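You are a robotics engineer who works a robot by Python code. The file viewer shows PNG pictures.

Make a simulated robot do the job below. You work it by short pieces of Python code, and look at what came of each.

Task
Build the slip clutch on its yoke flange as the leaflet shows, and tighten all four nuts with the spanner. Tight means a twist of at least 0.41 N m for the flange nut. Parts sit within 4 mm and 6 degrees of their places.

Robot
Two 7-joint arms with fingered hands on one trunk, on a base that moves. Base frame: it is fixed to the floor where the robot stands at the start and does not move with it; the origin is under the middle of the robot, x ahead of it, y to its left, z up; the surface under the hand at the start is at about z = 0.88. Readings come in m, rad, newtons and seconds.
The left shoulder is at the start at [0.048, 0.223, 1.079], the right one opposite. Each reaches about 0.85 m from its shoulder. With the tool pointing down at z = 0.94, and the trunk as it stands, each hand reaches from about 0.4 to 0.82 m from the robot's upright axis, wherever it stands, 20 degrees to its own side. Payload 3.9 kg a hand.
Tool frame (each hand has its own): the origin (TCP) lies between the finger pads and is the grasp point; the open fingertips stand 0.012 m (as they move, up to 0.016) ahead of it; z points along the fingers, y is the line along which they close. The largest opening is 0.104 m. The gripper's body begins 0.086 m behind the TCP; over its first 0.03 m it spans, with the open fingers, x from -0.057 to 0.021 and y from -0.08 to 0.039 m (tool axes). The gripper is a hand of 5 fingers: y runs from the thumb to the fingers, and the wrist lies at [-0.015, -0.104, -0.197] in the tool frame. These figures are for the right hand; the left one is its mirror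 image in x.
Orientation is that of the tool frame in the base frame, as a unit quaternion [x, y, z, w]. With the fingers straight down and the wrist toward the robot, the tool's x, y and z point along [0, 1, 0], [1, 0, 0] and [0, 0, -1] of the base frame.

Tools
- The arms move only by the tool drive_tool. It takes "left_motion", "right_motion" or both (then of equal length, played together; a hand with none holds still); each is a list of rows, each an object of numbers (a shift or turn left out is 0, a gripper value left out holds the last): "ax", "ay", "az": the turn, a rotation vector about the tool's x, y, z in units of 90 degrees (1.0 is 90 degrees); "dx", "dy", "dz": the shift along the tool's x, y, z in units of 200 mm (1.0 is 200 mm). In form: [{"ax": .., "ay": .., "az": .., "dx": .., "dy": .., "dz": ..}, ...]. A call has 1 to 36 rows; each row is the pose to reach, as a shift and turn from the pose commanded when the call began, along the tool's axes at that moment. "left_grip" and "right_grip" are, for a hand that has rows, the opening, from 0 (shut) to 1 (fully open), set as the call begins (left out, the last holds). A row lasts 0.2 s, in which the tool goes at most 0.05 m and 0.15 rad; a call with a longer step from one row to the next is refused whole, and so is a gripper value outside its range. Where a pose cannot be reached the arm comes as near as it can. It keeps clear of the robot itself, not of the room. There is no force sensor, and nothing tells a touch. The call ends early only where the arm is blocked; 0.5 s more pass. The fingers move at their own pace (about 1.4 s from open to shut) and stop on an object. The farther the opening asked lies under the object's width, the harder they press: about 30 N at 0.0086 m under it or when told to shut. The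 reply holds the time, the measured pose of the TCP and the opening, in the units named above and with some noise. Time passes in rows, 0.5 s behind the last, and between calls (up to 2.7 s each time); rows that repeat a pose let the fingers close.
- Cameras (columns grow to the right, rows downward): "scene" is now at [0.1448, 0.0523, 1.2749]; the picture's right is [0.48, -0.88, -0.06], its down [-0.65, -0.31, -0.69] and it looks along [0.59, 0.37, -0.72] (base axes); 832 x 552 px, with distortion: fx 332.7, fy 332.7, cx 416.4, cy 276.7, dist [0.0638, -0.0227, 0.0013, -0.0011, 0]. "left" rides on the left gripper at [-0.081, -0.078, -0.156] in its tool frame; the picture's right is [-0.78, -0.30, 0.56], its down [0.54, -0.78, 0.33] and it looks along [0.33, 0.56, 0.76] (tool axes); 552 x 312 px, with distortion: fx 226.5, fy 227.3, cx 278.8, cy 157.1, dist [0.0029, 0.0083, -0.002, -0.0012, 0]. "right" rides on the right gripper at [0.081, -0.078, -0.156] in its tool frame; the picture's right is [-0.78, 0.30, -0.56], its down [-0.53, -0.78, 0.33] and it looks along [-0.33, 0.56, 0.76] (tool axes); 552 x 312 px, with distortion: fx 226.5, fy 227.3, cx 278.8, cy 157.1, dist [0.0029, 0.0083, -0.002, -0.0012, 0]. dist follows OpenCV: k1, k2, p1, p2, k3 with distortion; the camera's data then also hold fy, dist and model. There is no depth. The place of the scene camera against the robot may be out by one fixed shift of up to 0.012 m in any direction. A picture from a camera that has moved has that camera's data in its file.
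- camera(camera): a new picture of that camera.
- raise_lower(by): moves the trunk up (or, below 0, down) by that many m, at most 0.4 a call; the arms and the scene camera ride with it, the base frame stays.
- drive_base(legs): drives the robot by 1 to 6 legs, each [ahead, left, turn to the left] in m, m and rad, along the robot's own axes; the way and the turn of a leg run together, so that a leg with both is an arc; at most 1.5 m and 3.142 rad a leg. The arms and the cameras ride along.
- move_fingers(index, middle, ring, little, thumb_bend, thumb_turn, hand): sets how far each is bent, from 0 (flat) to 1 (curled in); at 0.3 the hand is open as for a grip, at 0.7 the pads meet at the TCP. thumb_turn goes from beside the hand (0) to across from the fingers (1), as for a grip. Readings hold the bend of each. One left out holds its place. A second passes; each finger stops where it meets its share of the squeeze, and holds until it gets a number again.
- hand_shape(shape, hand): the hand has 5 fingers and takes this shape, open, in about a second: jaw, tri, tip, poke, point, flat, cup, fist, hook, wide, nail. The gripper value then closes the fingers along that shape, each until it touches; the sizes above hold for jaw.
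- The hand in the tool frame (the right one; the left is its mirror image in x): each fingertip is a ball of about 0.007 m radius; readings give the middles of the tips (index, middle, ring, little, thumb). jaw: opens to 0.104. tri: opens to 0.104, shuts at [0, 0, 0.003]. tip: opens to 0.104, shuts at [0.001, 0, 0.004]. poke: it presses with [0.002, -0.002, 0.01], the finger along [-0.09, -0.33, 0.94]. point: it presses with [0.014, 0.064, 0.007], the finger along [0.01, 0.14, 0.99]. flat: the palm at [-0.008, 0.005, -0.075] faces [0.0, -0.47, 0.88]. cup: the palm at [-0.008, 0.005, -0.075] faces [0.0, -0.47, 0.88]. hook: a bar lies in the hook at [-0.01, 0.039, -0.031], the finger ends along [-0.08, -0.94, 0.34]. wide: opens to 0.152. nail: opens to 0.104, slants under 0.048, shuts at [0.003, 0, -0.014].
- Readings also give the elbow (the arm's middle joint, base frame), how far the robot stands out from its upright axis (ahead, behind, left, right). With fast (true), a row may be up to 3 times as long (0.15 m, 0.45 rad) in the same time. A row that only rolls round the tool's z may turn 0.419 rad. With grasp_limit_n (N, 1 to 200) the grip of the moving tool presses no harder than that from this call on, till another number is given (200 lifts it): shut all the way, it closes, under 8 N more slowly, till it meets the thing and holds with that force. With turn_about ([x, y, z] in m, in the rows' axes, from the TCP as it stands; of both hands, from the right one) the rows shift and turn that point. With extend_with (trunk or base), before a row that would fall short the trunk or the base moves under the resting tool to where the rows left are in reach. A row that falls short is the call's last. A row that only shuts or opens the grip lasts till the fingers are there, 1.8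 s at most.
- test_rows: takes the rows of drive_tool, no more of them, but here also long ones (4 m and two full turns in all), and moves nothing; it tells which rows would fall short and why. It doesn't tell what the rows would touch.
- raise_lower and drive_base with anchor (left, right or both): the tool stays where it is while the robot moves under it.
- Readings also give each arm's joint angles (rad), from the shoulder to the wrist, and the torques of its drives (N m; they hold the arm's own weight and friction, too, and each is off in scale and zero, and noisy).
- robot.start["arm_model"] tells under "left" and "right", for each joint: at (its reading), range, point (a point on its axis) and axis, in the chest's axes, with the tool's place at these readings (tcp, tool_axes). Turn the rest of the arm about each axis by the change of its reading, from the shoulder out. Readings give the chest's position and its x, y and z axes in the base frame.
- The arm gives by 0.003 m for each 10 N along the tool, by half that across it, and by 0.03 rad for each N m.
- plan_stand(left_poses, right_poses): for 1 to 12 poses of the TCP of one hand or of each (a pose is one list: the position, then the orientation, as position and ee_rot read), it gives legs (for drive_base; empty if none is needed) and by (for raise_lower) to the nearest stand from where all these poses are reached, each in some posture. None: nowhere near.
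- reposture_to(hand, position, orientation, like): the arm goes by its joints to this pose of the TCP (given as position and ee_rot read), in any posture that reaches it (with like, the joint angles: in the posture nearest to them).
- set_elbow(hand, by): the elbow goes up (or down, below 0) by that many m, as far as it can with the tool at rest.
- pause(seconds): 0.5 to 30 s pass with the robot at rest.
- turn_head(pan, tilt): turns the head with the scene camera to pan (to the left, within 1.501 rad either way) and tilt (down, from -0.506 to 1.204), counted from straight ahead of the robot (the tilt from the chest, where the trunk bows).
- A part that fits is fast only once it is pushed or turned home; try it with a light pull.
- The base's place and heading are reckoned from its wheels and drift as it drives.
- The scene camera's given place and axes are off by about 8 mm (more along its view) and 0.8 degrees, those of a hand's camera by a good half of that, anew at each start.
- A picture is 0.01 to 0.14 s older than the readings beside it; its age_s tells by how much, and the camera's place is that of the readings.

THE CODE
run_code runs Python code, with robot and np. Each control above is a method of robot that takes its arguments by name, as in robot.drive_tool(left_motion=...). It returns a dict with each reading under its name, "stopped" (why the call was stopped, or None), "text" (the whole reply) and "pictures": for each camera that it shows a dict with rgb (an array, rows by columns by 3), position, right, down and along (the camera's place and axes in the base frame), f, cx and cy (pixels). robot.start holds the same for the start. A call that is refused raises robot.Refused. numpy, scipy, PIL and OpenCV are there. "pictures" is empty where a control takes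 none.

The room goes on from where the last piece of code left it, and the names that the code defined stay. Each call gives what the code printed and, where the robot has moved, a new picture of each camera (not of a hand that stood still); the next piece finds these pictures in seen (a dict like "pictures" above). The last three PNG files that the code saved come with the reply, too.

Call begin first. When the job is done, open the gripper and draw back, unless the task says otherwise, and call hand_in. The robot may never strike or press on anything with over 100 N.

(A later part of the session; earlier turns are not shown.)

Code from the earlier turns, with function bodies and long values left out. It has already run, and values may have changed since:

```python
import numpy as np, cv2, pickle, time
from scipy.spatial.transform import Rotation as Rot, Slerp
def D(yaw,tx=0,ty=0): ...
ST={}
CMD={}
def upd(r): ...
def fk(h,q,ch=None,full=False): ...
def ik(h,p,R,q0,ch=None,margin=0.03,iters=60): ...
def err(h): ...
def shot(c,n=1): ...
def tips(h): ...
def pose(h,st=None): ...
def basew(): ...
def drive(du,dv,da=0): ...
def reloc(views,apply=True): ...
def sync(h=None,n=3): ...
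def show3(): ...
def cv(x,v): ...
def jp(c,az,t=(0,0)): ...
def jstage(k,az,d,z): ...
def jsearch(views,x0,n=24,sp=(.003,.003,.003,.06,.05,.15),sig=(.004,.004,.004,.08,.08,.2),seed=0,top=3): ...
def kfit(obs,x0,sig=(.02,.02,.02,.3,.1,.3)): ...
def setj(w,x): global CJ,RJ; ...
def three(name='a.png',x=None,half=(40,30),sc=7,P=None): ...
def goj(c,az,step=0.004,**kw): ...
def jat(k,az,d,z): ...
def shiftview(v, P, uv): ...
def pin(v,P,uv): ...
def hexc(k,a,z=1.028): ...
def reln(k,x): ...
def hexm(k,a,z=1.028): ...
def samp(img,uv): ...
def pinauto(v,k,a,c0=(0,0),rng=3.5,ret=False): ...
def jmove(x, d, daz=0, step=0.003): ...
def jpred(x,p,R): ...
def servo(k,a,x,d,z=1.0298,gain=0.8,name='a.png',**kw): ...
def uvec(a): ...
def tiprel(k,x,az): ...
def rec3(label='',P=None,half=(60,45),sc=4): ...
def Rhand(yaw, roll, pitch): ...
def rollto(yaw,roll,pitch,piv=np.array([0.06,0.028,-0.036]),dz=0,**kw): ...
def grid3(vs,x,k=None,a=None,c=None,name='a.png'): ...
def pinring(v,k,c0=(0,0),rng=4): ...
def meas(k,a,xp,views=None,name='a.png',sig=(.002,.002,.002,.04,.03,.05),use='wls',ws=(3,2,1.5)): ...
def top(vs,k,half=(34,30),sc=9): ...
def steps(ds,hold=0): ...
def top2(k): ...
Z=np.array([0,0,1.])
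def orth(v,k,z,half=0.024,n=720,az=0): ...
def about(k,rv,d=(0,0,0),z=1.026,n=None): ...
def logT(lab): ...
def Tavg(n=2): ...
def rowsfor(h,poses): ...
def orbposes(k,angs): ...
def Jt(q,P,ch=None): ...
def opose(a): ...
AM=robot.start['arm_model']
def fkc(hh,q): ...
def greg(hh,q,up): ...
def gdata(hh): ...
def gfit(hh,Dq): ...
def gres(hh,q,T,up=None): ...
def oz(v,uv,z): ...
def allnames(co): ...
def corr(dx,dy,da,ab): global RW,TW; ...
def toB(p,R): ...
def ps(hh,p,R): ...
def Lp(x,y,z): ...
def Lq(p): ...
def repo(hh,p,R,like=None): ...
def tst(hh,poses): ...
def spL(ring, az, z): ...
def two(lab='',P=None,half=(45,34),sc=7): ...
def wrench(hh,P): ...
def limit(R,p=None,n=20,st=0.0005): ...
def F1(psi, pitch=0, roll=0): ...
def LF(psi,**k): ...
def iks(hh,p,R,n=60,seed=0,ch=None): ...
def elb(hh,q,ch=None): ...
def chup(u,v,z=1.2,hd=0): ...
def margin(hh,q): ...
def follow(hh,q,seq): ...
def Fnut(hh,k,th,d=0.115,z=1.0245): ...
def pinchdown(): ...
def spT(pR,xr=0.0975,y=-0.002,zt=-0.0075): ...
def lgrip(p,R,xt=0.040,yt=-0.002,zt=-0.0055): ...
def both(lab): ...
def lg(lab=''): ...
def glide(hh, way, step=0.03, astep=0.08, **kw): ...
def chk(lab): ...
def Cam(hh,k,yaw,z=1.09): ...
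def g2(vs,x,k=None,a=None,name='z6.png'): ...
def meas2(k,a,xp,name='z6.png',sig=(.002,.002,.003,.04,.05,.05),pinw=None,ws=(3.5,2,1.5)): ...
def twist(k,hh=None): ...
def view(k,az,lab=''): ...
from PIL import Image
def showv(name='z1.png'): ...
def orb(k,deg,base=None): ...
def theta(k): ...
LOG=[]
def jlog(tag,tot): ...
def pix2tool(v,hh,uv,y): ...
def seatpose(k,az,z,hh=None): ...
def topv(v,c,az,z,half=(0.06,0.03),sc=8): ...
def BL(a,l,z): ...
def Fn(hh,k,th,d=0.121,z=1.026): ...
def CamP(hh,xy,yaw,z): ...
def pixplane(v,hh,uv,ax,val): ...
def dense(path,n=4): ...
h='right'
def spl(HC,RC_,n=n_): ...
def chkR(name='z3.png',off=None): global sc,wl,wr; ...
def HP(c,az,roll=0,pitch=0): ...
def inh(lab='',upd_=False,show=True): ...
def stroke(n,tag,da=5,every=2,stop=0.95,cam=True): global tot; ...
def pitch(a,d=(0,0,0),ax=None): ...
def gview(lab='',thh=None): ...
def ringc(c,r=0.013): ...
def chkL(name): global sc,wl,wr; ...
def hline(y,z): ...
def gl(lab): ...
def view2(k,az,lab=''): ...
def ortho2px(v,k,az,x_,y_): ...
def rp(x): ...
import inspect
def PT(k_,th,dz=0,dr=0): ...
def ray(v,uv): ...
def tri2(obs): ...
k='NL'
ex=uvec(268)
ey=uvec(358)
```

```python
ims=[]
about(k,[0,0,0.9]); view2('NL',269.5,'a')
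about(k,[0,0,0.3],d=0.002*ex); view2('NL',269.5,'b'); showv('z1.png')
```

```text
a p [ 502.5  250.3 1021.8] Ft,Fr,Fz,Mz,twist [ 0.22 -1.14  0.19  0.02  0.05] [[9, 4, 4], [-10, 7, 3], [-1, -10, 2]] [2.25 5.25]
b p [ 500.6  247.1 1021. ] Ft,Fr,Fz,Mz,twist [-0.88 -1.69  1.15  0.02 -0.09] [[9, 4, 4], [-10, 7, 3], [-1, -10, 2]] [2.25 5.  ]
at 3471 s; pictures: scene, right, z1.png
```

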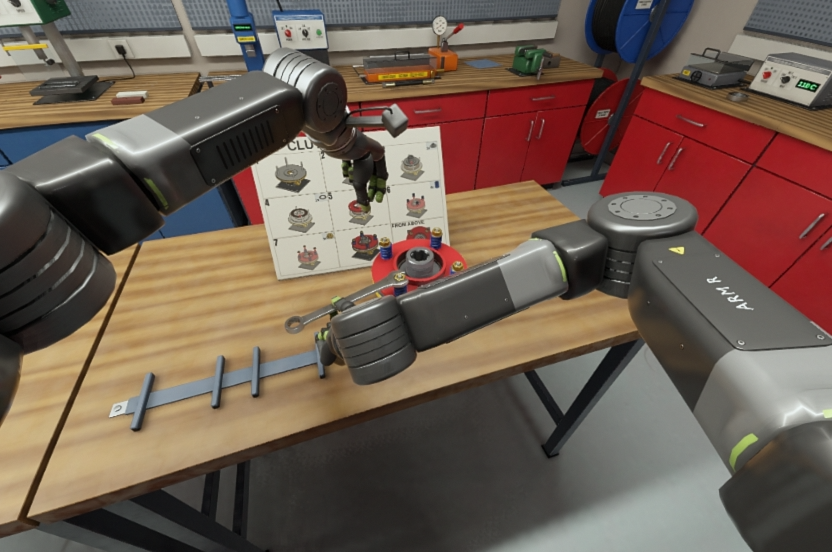

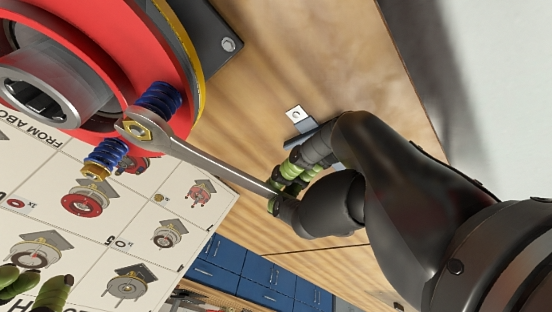

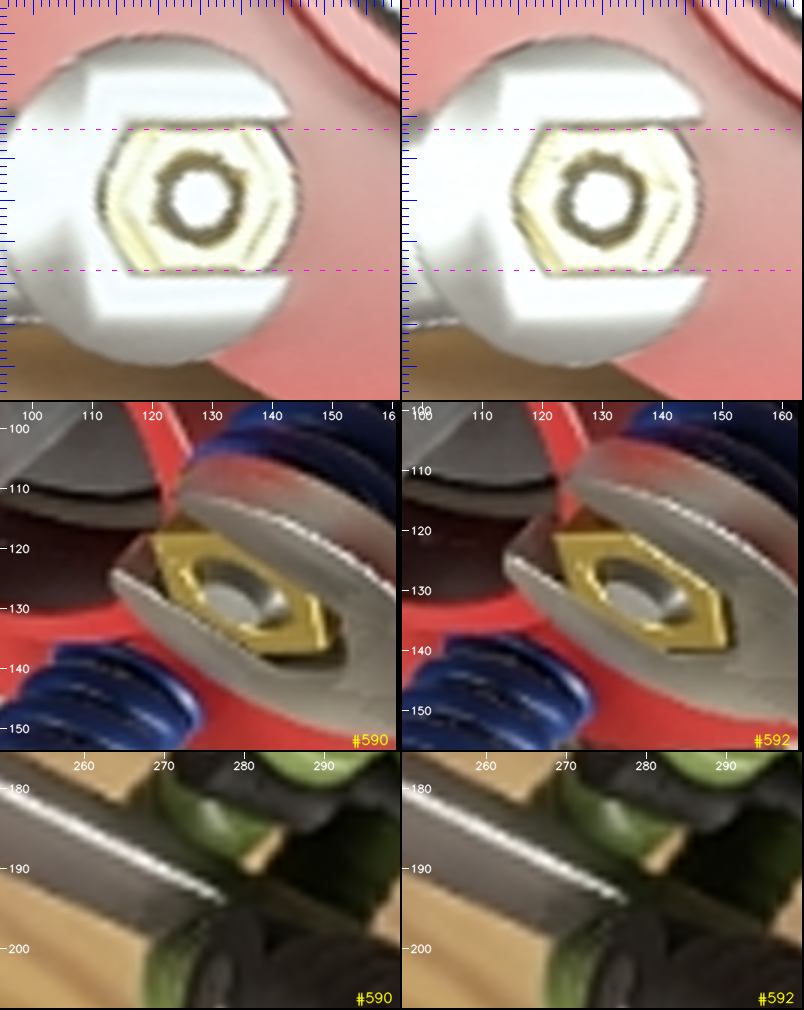

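```python
ims=[]; az0=270; tot=0
steps([np.array([0,0,0.002])])
stroke(4,'NL3',da=3,every=2,stop=1.3); showv('z1.png')
```

```text
3 th 104.5 g [ 0.89  1.05  0.32 -1.33 -0.24  0.68  0.13] [ 1.39 -2.75  0.77  0.07  0.24] err [-2.3 -1.1  0.2]
6 th 101.9 g [ 1.15  0.39  1.01 -1.84 -0.94 -0.13  0.02] [6.51 0.29 0.09 0.08 0.85] err [-2.8 -1.9 -1. ]
    p [ 510.9  249.7 1022.7] Ft,Fr,Fz,Mz,twist [6.51 0.29 0.09 0.08 0.85] [[8, 6, 4], [-10, 7, 3], [-1, -10, 2]] [0.75 6.25]
9 th 98.1 g [ 1.73  0.53  1.16 -2.19 -0.92  0.01  0.01] [6.75 0.06 0.51 0.09 0.89] err [-1.2 -2.2  0.2]
12 th 95.7 g [ 1.4   0.11  1.12 -1.83 -1.02 -0.2   0.01] [6.54 1.08 0.5  0.11 0.88] err [-2.5 -2.5 -0.3]
    p [ 523.6  250.7 1023.4] Ft,Fr,Fz,Mz,twist [6.54 1.08 0.5  0.11 0.88] [[8, 6, 4], [-10, 7, 3], [-1, -8, 2]] [0.75 6.  ]
at 3476 s; pictures: scene, right, z1.png
```

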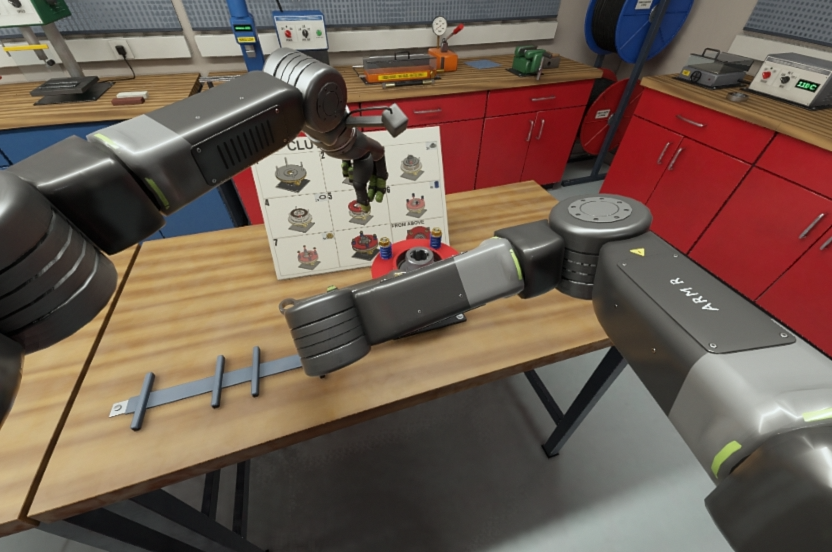

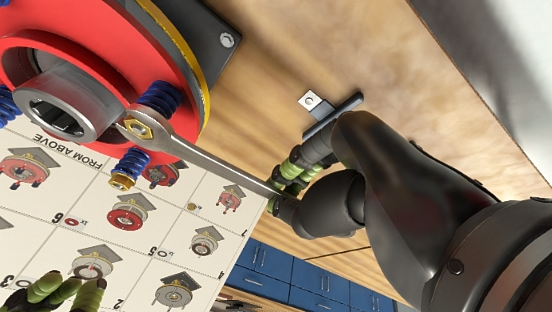

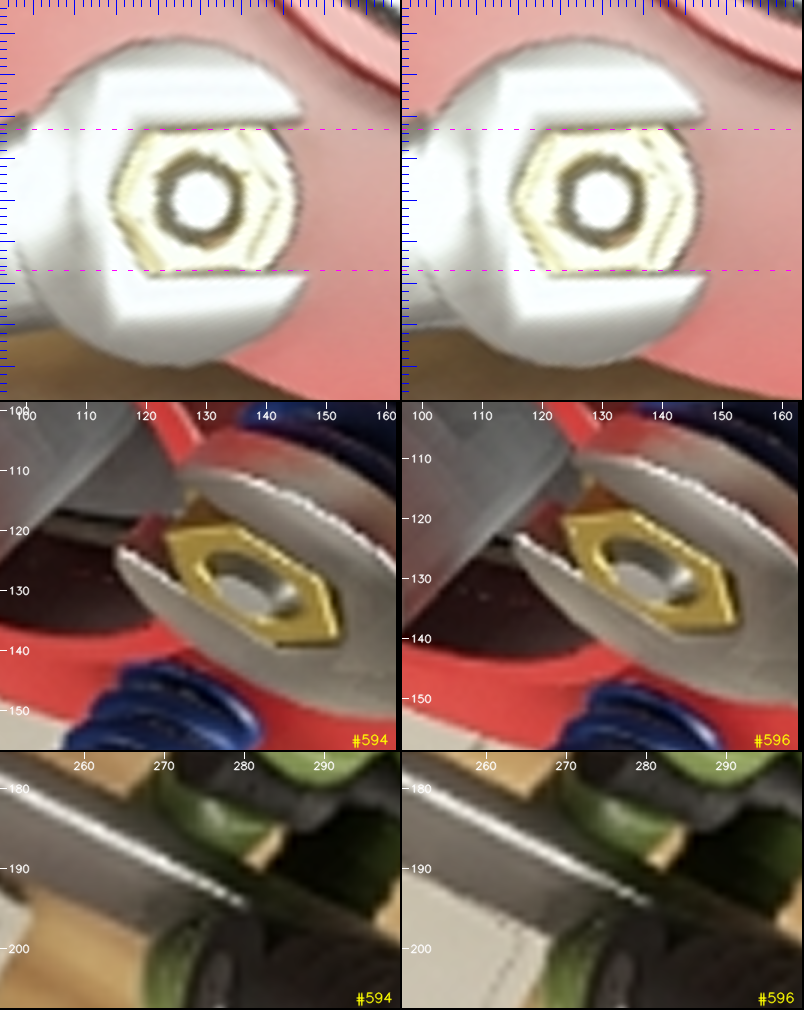

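```python
ims=[]
stroke(5,'NL3',da=2,every=2,stop=1.25); showv('z1.png')
```

```text
14 th 94.6 g [ 2.5   1.37  1.59 -3.28 -1.61 -0.32 -0.04] [11.74  1.08  0.26  0.11  1.51] err [-4.7 -1.2  0.9]
    p [ 525.6  252.3 1024.6] Ft,Fr,Fz,Mz,twist [11.74  1.08  0.26  0.11  1.51] [[8, 6, 4], [-10, 7, 3], [-1, -8, 2]] [3.   4.75]
at 3477 s; pictures: scene, z1.png
```

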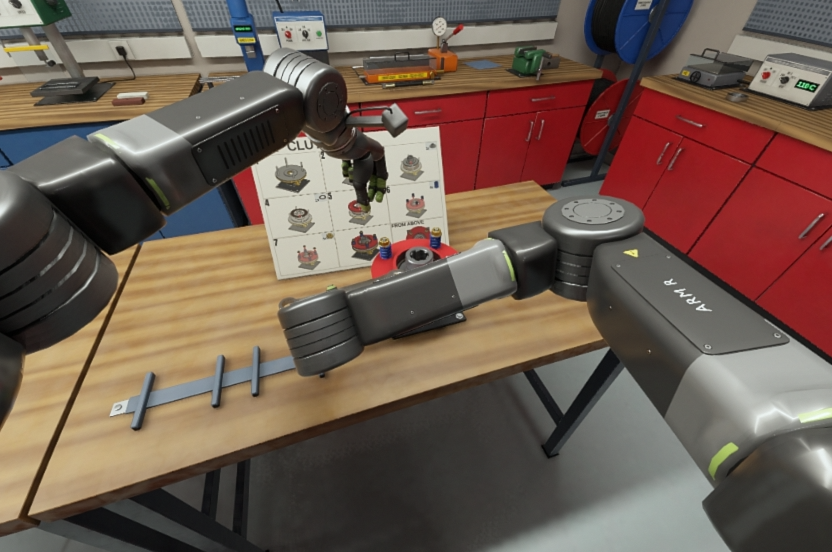

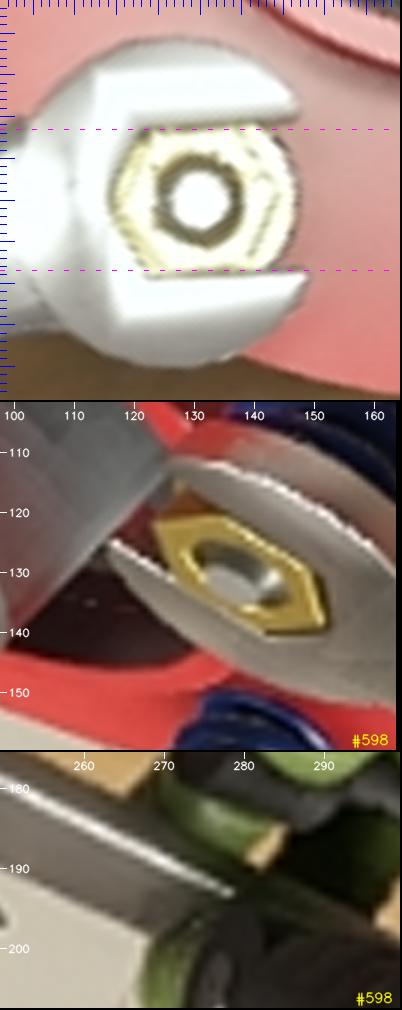

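```python
ims=[]
about(k,[0,0,3.5]); view2(k,260,'back')
about(k,[0,0,1.8]); view2(k,260,'back')
about(k,[0,0,0.5],d=-0.004*uvec(261)); view2(k,260,'out')
showv('z1.png')
```

```text
back p [ 521.5  251.3 1023.6] Ft,Fr,Fz,Mz,twist [0.82 0.26 0.89 0.06 0.16] [[8, 6, 4], [-10, 7, 3], [-1, -9, 3]] [1.5 4. ]
back p [ 518.8  251.1 1022.9] Ft,Fr,Fz,Mz,twist [ 0.06 -0.21  0.55 -0.04 -0.03] [[8, 6, 4], [-10, 7, 3], [-1, -9, 3]] [1.25 4.  ]
out p [ 518.6  255.6 1024.2] Ft,Fr,Fz,Mz,twist [ 0.1   0.49  1.42 -0.05 -0.04] [[8, 6, 4], [-10, 7, 3], [-1, -9, 3]] [1.25 4.  ]
at 3480 s; pictures: scene, right, z1.png
```

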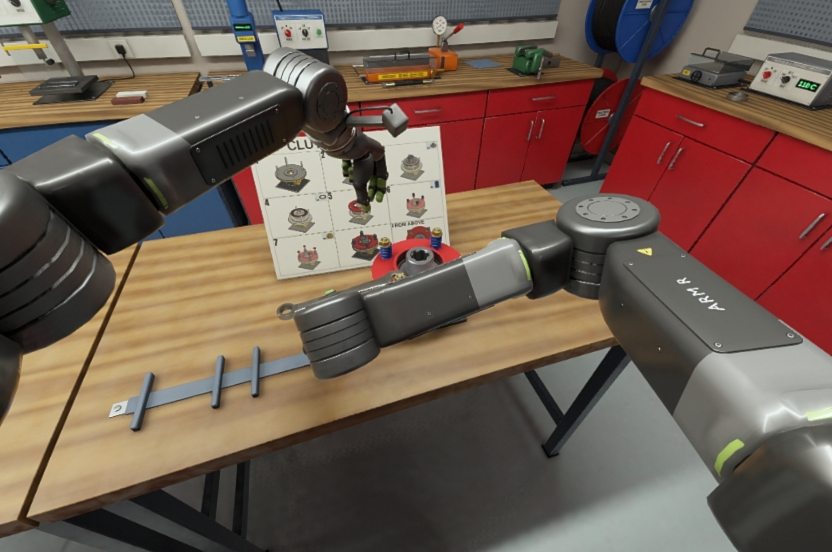

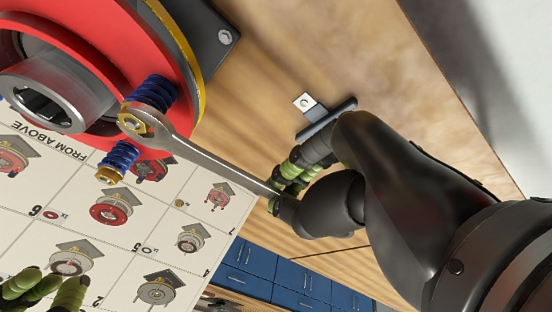

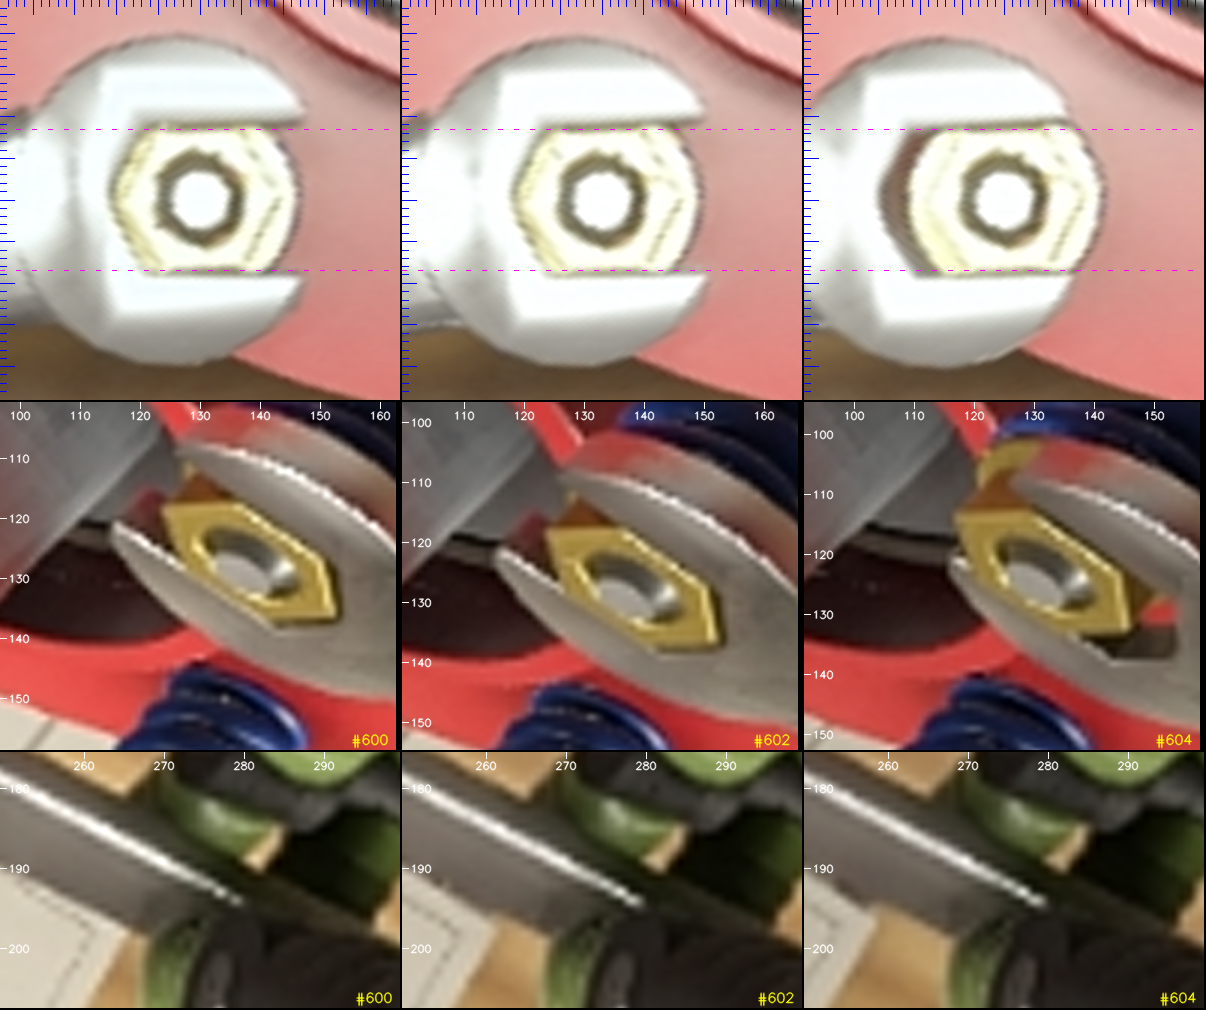

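```python
ims=[]
about(k,[0,0,0.2],d=-0.005*uvec(261.5)+np.array([0,0,0.001])); view2(k,260,'out')
if abs(twist(k)[1])<3:
    about(k,[0,0,0.2],d=-0.005*uvec(261.5)+np.array([0,0,0.002])); view2(k,260,'out')
if abs(twist(k)[1])<3:
    steps([-0.006*uvec(261.5)+np.array([0,0,0.004])]); view2(k,260,'out')
showv('z1.png')
```

```text
out p [ 518.7  259.9 1023.7] Ft,Fr,Fz,Mz,twist [0.49 0.53 0.99 0.03 0.1 ] [[8, 6, 4], [-10, 7, 3], [-1, -9, 3]] [1.25 3.75]
out p [ 519.1  266.4 1026.5] Ft,Fr,Fz,Mz,twist [ 0.34 -0.13  1.07  0.05  0.1 ] [[8, 6, 4], [-10, 7, 3], [-1, -9, 3]] [1.25 4.  ]
out p [ 521.2  271.2 1031.7] Ft,Fr,Fz,Mz,twist [-0.13  0.02  1.14  0.03  0.01] [[8, 6, 4], [-10, 7, 3], [-1, -9, 3]] [1.25 4.  ]
at 3483 s; pictures: scene, right, z1.png
```

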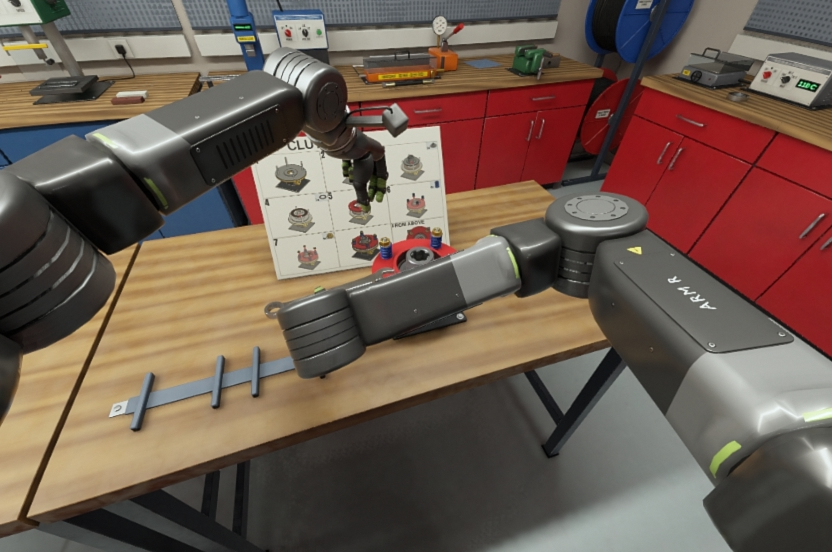

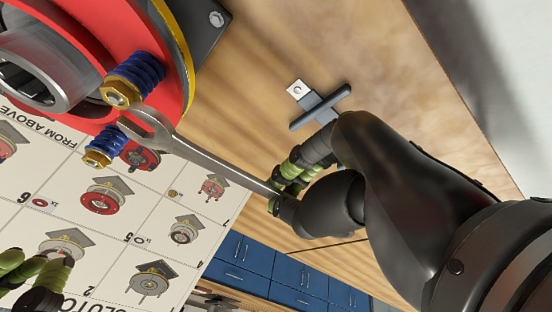

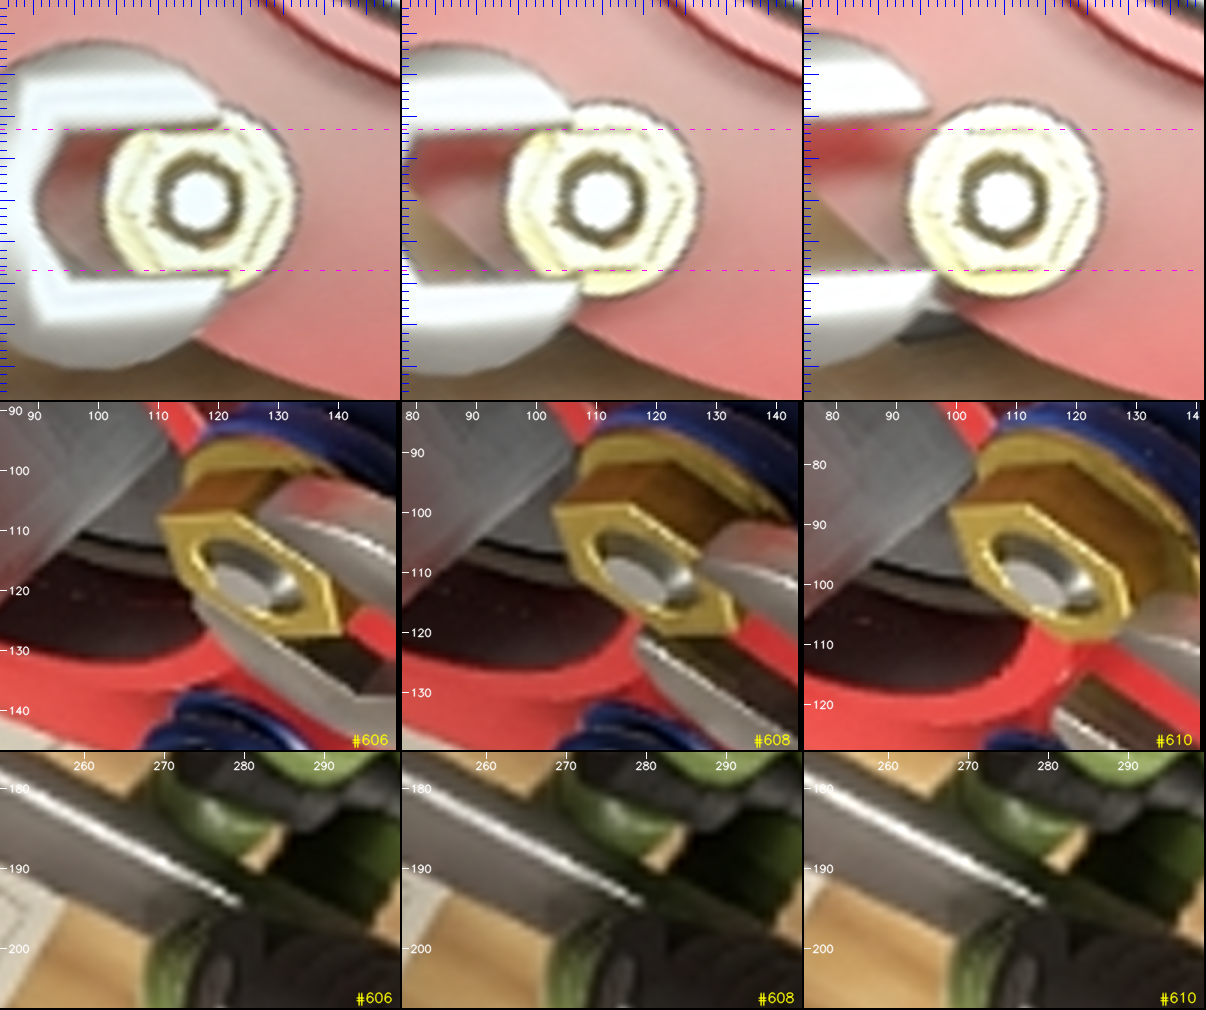

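```python
pc,Rc=CMD[h]
glide(h,[(pc+np.array([0,0.02,0.01]),Rc),(pc+np.array([0.0,0.06,0.025]),Rc)],step=0.015)
wl=shot('left',1); wr=shot('right',1)
Image.fromarray(np.concatenate([wl['rgb'],wr['rgb']],0)).resize((1104,1248)).save('z1.png')
print(np.array(AM['right']['range']).round(2).T); print(np.round(ST['right_joint angles'],2)); print(pose(h)); print([kk for kk in ST.keys()]); print(ST.get('chest_position') or [ (kk,ST[kk]) for kk in ST if 'chest' in kk])
```

```text
[[-1.15 -0.4  -2.57  0.03 -2.86 -2.01 -3.  ]
 [ 2.97  2.57  2.57  2.51  2.86  2.01  3.  ]]
[ 1.48  0.1  -1.64  1.82 -2.46  1.52  1.68]
(array([0.5203, 0.3325, 1.0552]), array([[ 0.0845, -0.149 ,  0.9852],
       [-0.9947,  0.0449,  0.0921],
       [-0.058 , -0.9878, -0.1444]]))
['stopped', 't', 'left_position', 'left_ee_rot', 'left_width', 'left_shape', 'left_bend', 'left_fingertips', 'left_joint angles', 'left_joint torques', 'left_elbow', 'right_position', 'right_ee_rot', 'right_width', 'right_shape', 'right_bend', 'right_fingertips', 'right_joint angles', 'right_joint torques', 'right_elbow', 'trunk travel left (down, up)', 'robot x, y, heading', 'stands out', 'chest position', 'chest axes', 'head pan, tilt', 'taken', "left joints allow a turn about the tool's z of", "right joints allow a turn about the tool's z of", 'stopped in row 3 (right hand)', 'right hand out of reach, approached as far as the arm can', 'left hand out of reach, approached as far as the arm can']
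[('chest position', [-0.0696, 0.2553, 1.2394]), ('chest axes', [[0.9659, 0.2589, -0.0087], [-0.2589, 0.9659, 0.0], [0.0084, 0.0022, 1.0]])]
at 3484 s; pictures: scene, right, z1.png
```

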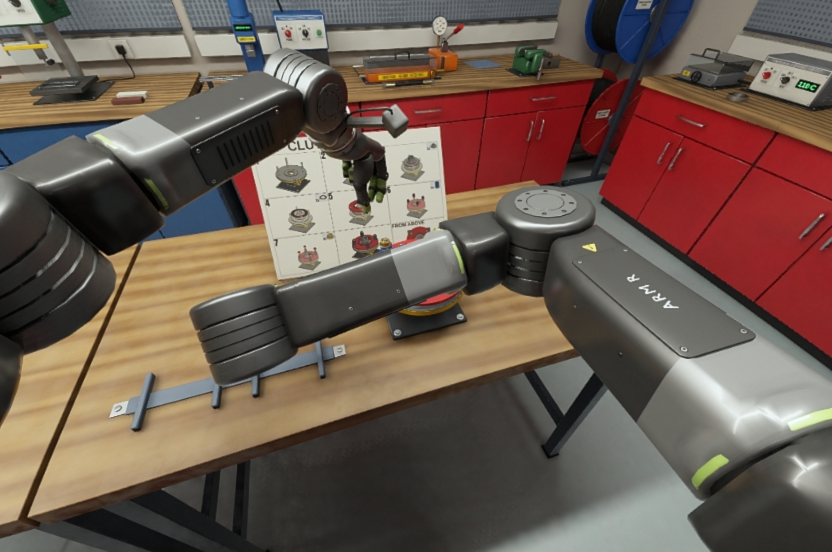

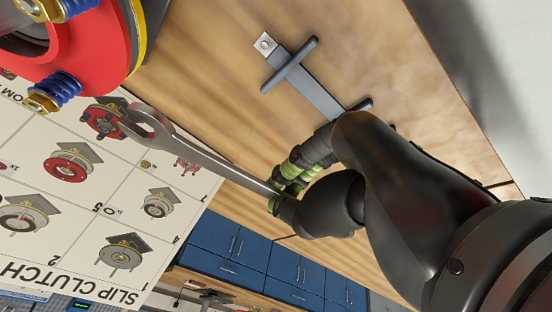

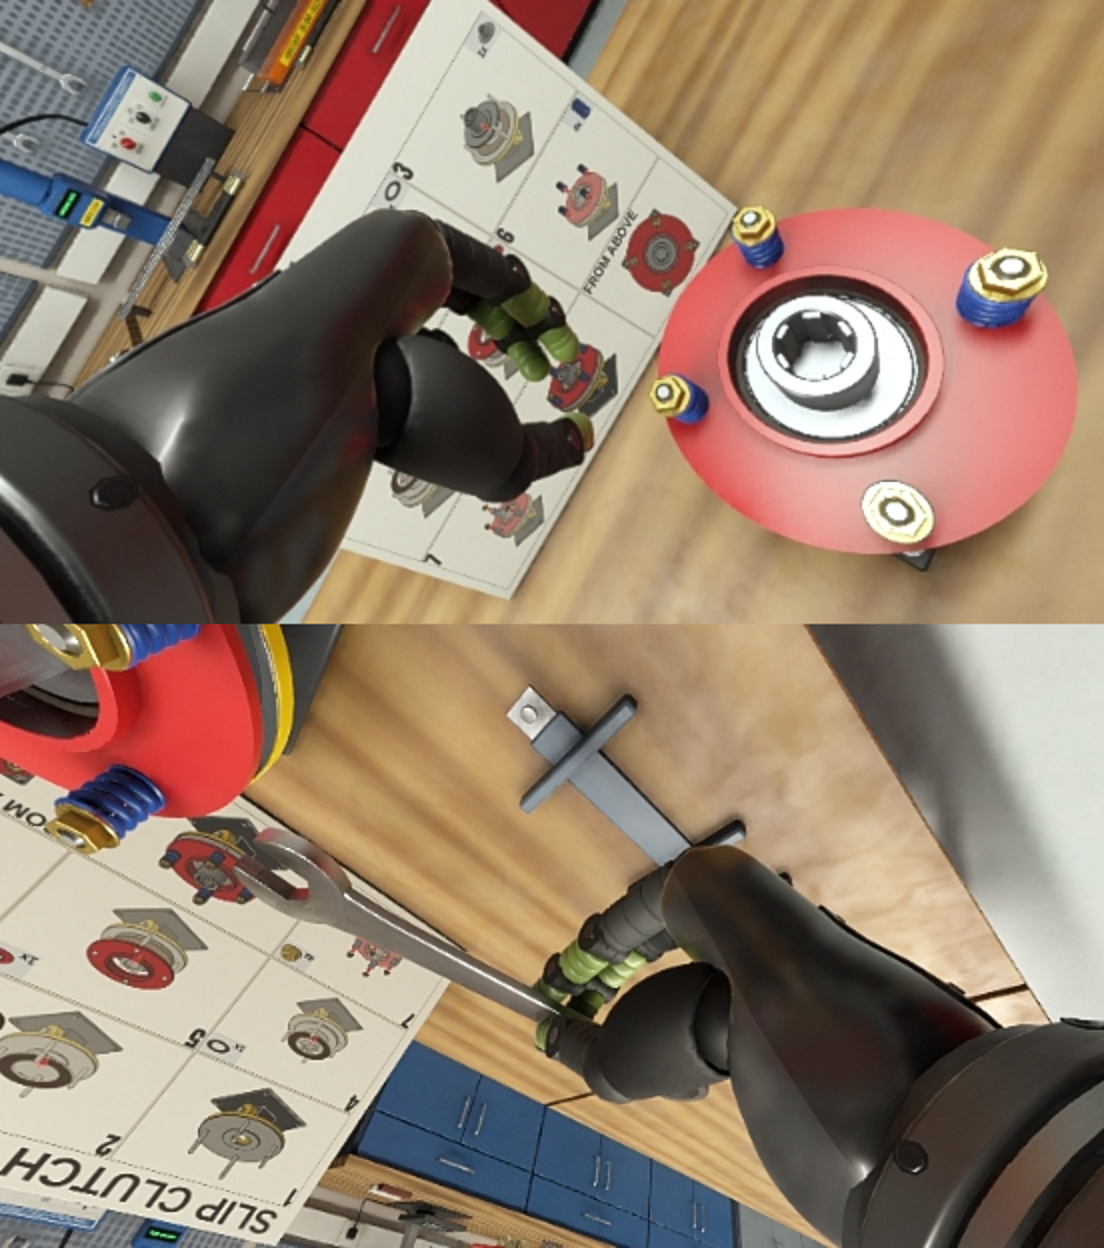

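```python
def Rput(az=96,al=42,tilt=0):
    x=uvec(az); f=uvec(az-90); a=np.radians(al); z=f*np.cos(a)-Z*np.sin(a); y=np.cross(z,x)
    return Rot.from_rotvec(f*np.radians(tilt)).as_matrix()@np.c_[x,y,z]
q0=np.array(ST['right_joint angles']); p0,R0=pose(h)
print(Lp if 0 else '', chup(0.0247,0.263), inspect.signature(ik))
pf=np.array([0.468,0.01,0.90])
for (ub,vb,zc) in [(-0.1,0.26,1.2),(-0.2,0.26,1.2),(-0.15,0.26,1.1),(-0.15,0.15,1.1),(-0.2,0.26,1.05)]:
    S=iks('right',pf,Rput(),n=40,ch=chup(ub,vb,zc))
    print((ub,vb,zc),[(round(m,2),q.round(2).tolist()) for m,q in S[:1]], 'q5>0/q5<0',[ (round(m,2),q.round(1).tolist()) for m,q in S if q[4]<-1.5][:1])
```

```text
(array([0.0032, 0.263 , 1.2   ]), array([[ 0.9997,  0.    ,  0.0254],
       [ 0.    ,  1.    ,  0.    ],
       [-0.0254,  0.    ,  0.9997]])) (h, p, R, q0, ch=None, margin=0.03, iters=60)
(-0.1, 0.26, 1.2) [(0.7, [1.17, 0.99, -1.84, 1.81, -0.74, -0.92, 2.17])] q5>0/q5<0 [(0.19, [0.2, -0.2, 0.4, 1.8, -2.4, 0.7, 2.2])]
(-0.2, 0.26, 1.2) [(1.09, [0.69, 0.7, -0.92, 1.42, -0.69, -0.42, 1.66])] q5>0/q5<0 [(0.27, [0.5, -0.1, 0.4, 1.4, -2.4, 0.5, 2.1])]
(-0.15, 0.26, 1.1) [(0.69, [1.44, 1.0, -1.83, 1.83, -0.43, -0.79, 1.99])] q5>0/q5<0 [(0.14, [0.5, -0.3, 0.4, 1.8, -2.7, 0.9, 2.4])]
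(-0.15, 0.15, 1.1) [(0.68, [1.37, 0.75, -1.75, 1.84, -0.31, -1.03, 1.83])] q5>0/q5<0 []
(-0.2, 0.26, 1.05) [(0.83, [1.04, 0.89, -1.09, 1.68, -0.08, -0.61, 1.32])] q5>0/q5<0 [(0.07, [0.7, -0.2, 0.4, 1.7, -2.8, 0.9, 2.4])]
at 3484 s; pictures: none, as the robot has not moved
```

```python
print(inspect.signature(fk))
def plan(ub,vb,zc,ps,pe,Re,n=16):
    ch=chup(ub,vb,zc)
    qs=q0.copy()
    for t in np.linspace(0,1,6): qs,e=ik('right',p0+(ps-p0)*t,R0,qs,chup(0.0247+(ub-0.0247)*t,0.263+(vb-0.263)*t,1.2+(zc-1.2)*t))
    S=[q for m,q in iks('right',pe,Re,n=60,ch=ch) if m>0.3]
    qe=min(S,key=lambda q:np.linalg.norm(q-qs))
    print('qs',qs.round(2),e,'qe',qe.round(2))
    Rs=[fk('right',qs+(qe-qs)*t,ch)[1] for t in np.linspace(0,1,n+1)]
    Ps=[fk('right',qs+(qe-qs)*t,ch)[0] for t in np.linspace(0,1,n+1)]
    seq=[(ps+(pe-ps)*t,R,ch) for t,R in zip(np.linspace(0,1,n+1),Rs)]
    F=follow('right',qs,seq)
    for (p,R,_),f,pj in zip(seq,F,Ps): print(p.round(2),'pj',pj.round(2),'x',R[:,0].round(2),'y',R[:,1].round(2),'z',R[:,2].round(2),f[0],f[1],f[2].round(1))
    return seq
seq=plan(-0.12,0.263,1.2,np.array([0.55,0.34,1.08]),np.array([0.55,0.30,1.03]),Rput(96,60))
```

```text
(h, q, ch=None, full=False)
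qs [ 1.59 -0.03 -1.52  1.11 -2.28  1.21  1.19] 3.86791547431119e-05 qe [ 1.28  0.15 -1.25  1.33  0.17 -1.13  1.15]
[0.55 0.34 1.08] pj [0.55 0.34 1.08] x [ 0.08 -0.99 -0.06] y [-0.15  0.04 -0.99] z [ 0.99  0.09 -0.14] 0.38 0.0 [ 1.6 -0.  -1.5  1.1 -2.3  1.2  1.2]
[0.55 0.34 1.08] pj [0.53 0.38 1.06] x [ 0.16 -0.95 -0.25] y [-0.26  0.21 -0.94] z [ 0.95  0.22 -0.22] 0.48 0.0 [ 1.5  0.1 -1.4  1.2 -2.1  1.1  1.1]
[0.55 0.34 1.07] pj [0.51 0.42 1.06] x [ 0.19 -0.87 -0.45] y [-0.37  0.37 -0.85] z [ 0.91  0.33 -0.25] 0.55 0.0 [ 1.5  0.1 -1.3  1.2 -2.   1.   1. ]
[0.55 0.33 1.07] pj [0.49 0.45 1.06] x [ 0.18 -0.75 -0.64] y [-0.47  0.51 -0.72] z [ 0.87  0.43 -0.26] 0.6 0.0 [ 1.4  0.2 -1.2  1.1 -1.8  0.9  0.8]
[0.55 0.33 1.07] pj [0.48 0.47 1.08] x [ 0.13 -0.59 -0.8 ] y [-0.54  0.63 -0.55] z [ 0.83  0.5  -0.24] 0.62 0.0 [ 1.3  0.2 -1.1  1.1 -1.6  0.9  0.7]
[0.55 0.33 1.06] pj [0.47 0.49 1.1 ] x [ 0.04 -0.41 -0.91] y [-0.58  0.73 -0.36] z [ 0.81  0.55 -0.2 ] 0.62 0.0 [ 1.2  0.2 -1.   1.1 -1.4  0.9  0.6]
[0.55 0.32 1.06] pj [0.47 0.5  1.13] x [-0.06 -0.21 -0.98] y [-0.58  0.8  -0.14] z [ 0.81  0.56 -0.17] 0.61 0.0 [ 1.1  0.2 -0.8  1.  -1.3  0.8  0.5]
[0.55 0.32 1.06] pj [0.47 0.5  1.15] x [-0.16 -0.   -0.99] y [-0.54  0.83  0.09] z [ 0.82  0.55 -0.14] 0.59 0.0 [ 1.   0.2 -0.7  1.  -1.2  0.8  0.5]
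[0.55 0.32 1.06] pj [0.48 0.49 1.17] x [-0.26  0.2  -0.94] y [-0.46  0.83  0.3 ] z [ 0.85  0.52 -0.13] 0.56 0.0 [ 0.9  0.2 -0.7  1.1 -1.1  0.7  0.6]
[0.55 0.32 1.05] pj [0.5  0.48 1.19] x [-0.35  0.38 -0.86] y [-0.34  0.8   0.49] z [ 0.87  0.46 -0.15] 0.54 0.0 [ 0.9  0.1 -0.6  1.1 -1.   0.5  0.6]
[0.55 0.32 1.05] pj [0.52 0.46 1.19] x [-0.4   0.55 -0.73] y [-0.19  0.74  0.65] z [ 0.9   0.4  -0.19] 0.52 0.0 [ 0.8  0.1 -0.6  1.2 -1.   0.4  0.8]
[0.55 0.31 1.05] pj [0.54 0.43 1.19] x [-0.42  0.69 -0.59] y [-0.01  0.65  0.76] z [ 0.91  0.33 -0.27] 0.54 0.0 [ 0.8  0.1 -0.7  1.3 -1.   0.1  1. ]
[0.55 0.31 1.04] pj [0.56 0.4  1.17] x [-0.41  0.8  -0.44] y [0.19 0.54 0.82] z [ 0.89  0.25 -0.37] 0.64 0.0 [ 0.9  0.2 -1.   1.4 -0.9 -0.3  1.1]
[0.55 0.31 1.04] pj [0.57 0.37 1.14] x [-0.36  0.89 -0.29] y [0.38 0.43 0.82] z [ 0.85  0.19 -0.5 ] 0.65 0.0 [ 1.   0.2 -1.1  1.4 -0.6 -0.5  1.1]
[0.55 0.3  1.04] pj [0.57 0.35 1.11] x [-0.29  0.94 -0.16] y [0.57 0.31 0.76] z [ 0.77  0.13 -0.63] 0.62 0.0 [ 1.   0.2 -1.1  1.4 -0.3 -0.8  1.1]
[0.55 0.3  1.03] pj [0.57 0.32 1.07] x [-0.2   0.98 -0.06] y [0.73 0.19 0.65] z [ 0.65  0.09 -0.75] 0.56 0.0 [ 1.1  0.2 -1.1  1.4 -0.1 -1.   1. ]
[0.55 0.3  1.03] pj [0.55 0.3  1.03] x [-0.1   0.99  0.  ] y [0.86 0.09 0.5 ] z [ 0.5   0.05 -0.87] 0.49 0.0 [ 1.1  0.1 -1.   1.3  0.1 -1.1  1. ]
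at 3484 s; pictures: none, as the robot has not moved
```

```python
pl,Rl=CMD['left']
wayL=[(pl+np.array([-0.01,0.0,0.08]),Rl),(np.array([0.62,0.42,1.24]),D(-15)),(np.array([0.56,0.66,1.20]),D(0))]
print(tst('left',wayL)[:400])
r=glide('left',wayL,step=0.04,astep=0.1); print(r['stopped'],pose('left')[0].round(3),np.round(ST['left_joint angles'],2))
pc,Rc=CMD[h]
wayR=[(np.array([0.55,0.345,1.08]),Rc),(np.array([0.66,0.345,1.08]),Rc)]
print(tst('right',wayR)[:400])
```

```text
every row is in reach
left fingertips at the last pose, as now bent (base frame): [[0.384, 0.787, 1.197], [0.379, 0.803, 1.197], [0.351, 0.811, 1.256], [0.347, 0.822, 1.263], [0.347, 0.785, 1.198]]
None [0.56  0.659 1.2  ] [ 1.88  1.13 -1.48  1.53  1.43 -1.35  0.42]
every row is in reach
right fingertips at the last pose, as now bent (base frame): [[0.552, 0.507, 1.075], [0.544, 0.523, 1.075], [0.478, 0.513, 1.096], [0.469, 0.523, 1.098], [0.549, 0.514, 1.089]]
at 3490 s; pictures: scene, left
```

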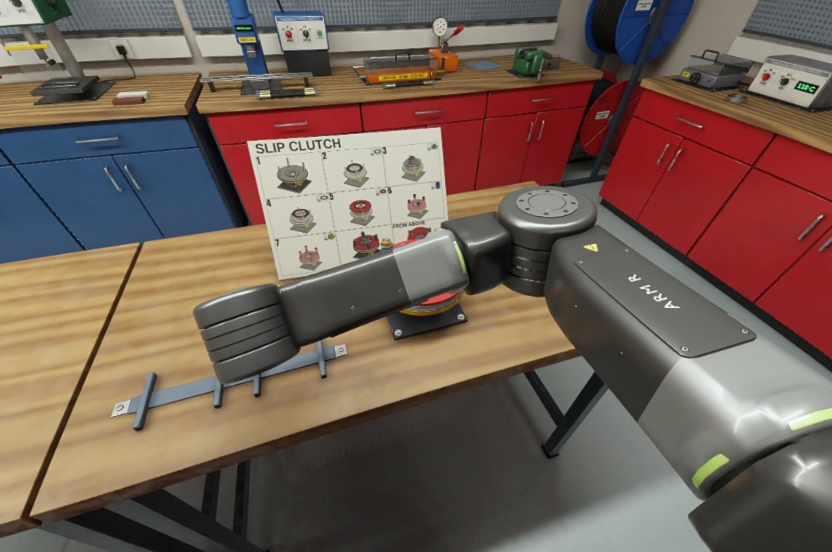

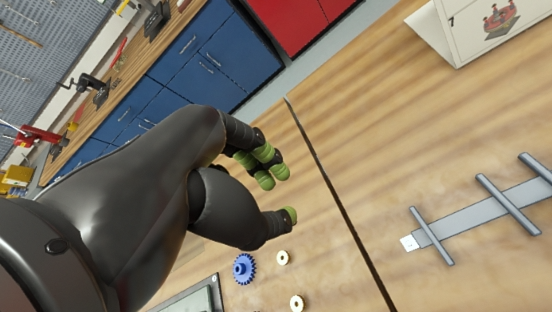

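```python
P=np.array([v['position'] for v in LOG if v['name']=='scene']); print(P.min(0).round(2),P.max(0).round(2),P[-1].round(2),P[np.argmin(P[:,0])].round(2))
print(ST['stands out'],ST['robot x, y, heading'])
out=[]
for pan in (1.5,-1.5):
    upd(robot.turn_head(pan=pan,tilt=0.9)); out.append(shot('scene',1)['rgb'])
upd(robot.turn_head(pan=-0.3,tilt=0.75))
Image.fromarray(np.concatenate(out,0)).save('z1.png')
```

```text
[ 0.12 -0.1   1.42] [0.23 0.24 1.43] [0.12 0.23 1.43] [0.12 0.23 1.43]
[0.588, 0.331, 0.578, 0.293] [-0.0426, 0.2621, 0.264]
at 3497 s; pictures: scene, z1.png
```

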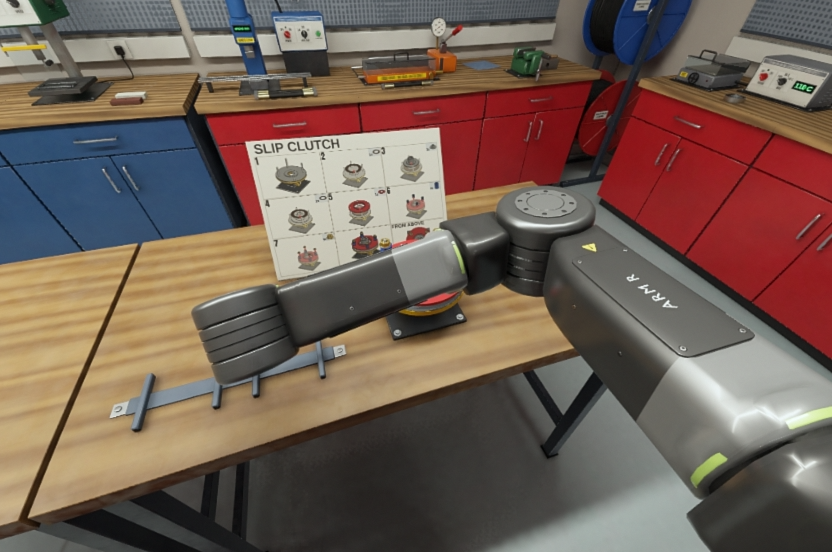

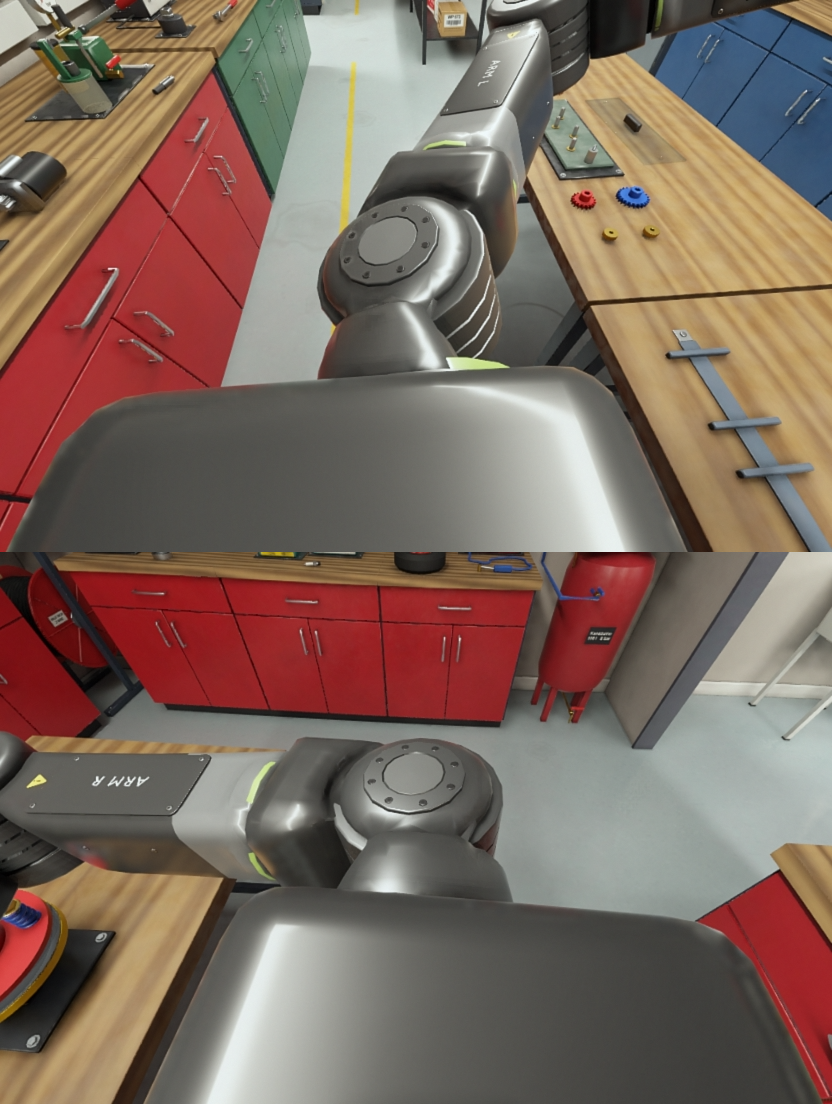

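```python
vL,vR=LOG[-2],LOG[-1]
def onplane(v,uv,z):
    o,d=ray(v,uv); return (o+(z-o[2])/d[2]*d).round(3)
for z in (0.0,0.08,0.1): print('floor',z,onplane(vL,(222,385),z),onplane(vL,(255,265),z),onplane(vL,(271,205),z))
for z in (0.85,0.9,0.95): print('top',z,onplane(vL,(0,345),z),onplane(vL,(140,175),z),onplane(vL,(213,55),z),onplane(vR,(772,853-552),z))
print(basew())
```

```text
floor 0.0 [-0.764  0.969  0.   ] [-0.771  1.641  0.   ] [-0.774  2.15   0.   ]
floor 0.08 [-0.72   0.935  0.08 ] [-0.726  1.569  0.08 ] [-0.729  2.05   0.08 ]
floor 0.1 [-0.709  0.927  0.1  ] [-0.715  1.551  0.1  ] [-0.718  2.024  0.1  ]
top 0.85 [-0.709  0.723  0.85 ] [-0.671  1.237  0.85 ] [-0.708  2.103  0.85 ] [-0.665 -0.267  0.85 ]
top 0.9 [-0.644  0.691  0.9  ] [-0.61  1.16  0.9 ] [-0.644  1.95   0.9  ] [-0.604 -0.228  0.9  ]
top 0.95 [-0.58   0.659  0.95 ] [-0.549  1.083  0.95 ] [-0.58   1.796  0.95 ] [-0.543 -0.19   0.95 ]
[ 0.0249  0.2631 -0.0111]
at 3497 s; pictures: none, as the robot has not moved
```

```python
r=glide('right',wayR,step=0.03); print(r['stopped'],err(h)[0].round(1))
r=drive(-0.145,0.0); sync()
x=reloc([shot('scene',2)]); sync(); print(basew(),pose('right')[0],np.round(ST['right_joint angles'],2),tips(h)[[0,1,4]].round(3))
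p0,R0=pose(h); q0=np.array(ST['right_joint angles'])
way=[(p,R) for p,R,_ in seq]
print(tst('right',way)[:600])
```

```text
None [ 0.2 -1.5  0.9]
drive None [-0.1206  0.263  -0.0161]
reloc mm [0.4787 0.6416] deg 0.07453253802558195 [186] 0.32116108981702496
[-0.1203  0.2627 -0.0148] [0.5154 0.3446 1.0799] [ 1.52  0.01 -1.56  1.26 -2.36  1.23  1.31] [[ 0.009  0.005  0.004]
 [-0.009  0.006  0.002]
 [-0.    -0.009  0.002]]
every row is in reach
right fingertips at the last pose, as now bent (base frame): [[0.455, 0.451, 1.03], [0.462, 0.434, 1.032], [0.428, 0.403, 1.085], [0.43, 0.391, 1.089], [0.446, 0.437, 1.025]]
at 3502 s; pictures: scene, right, left
```

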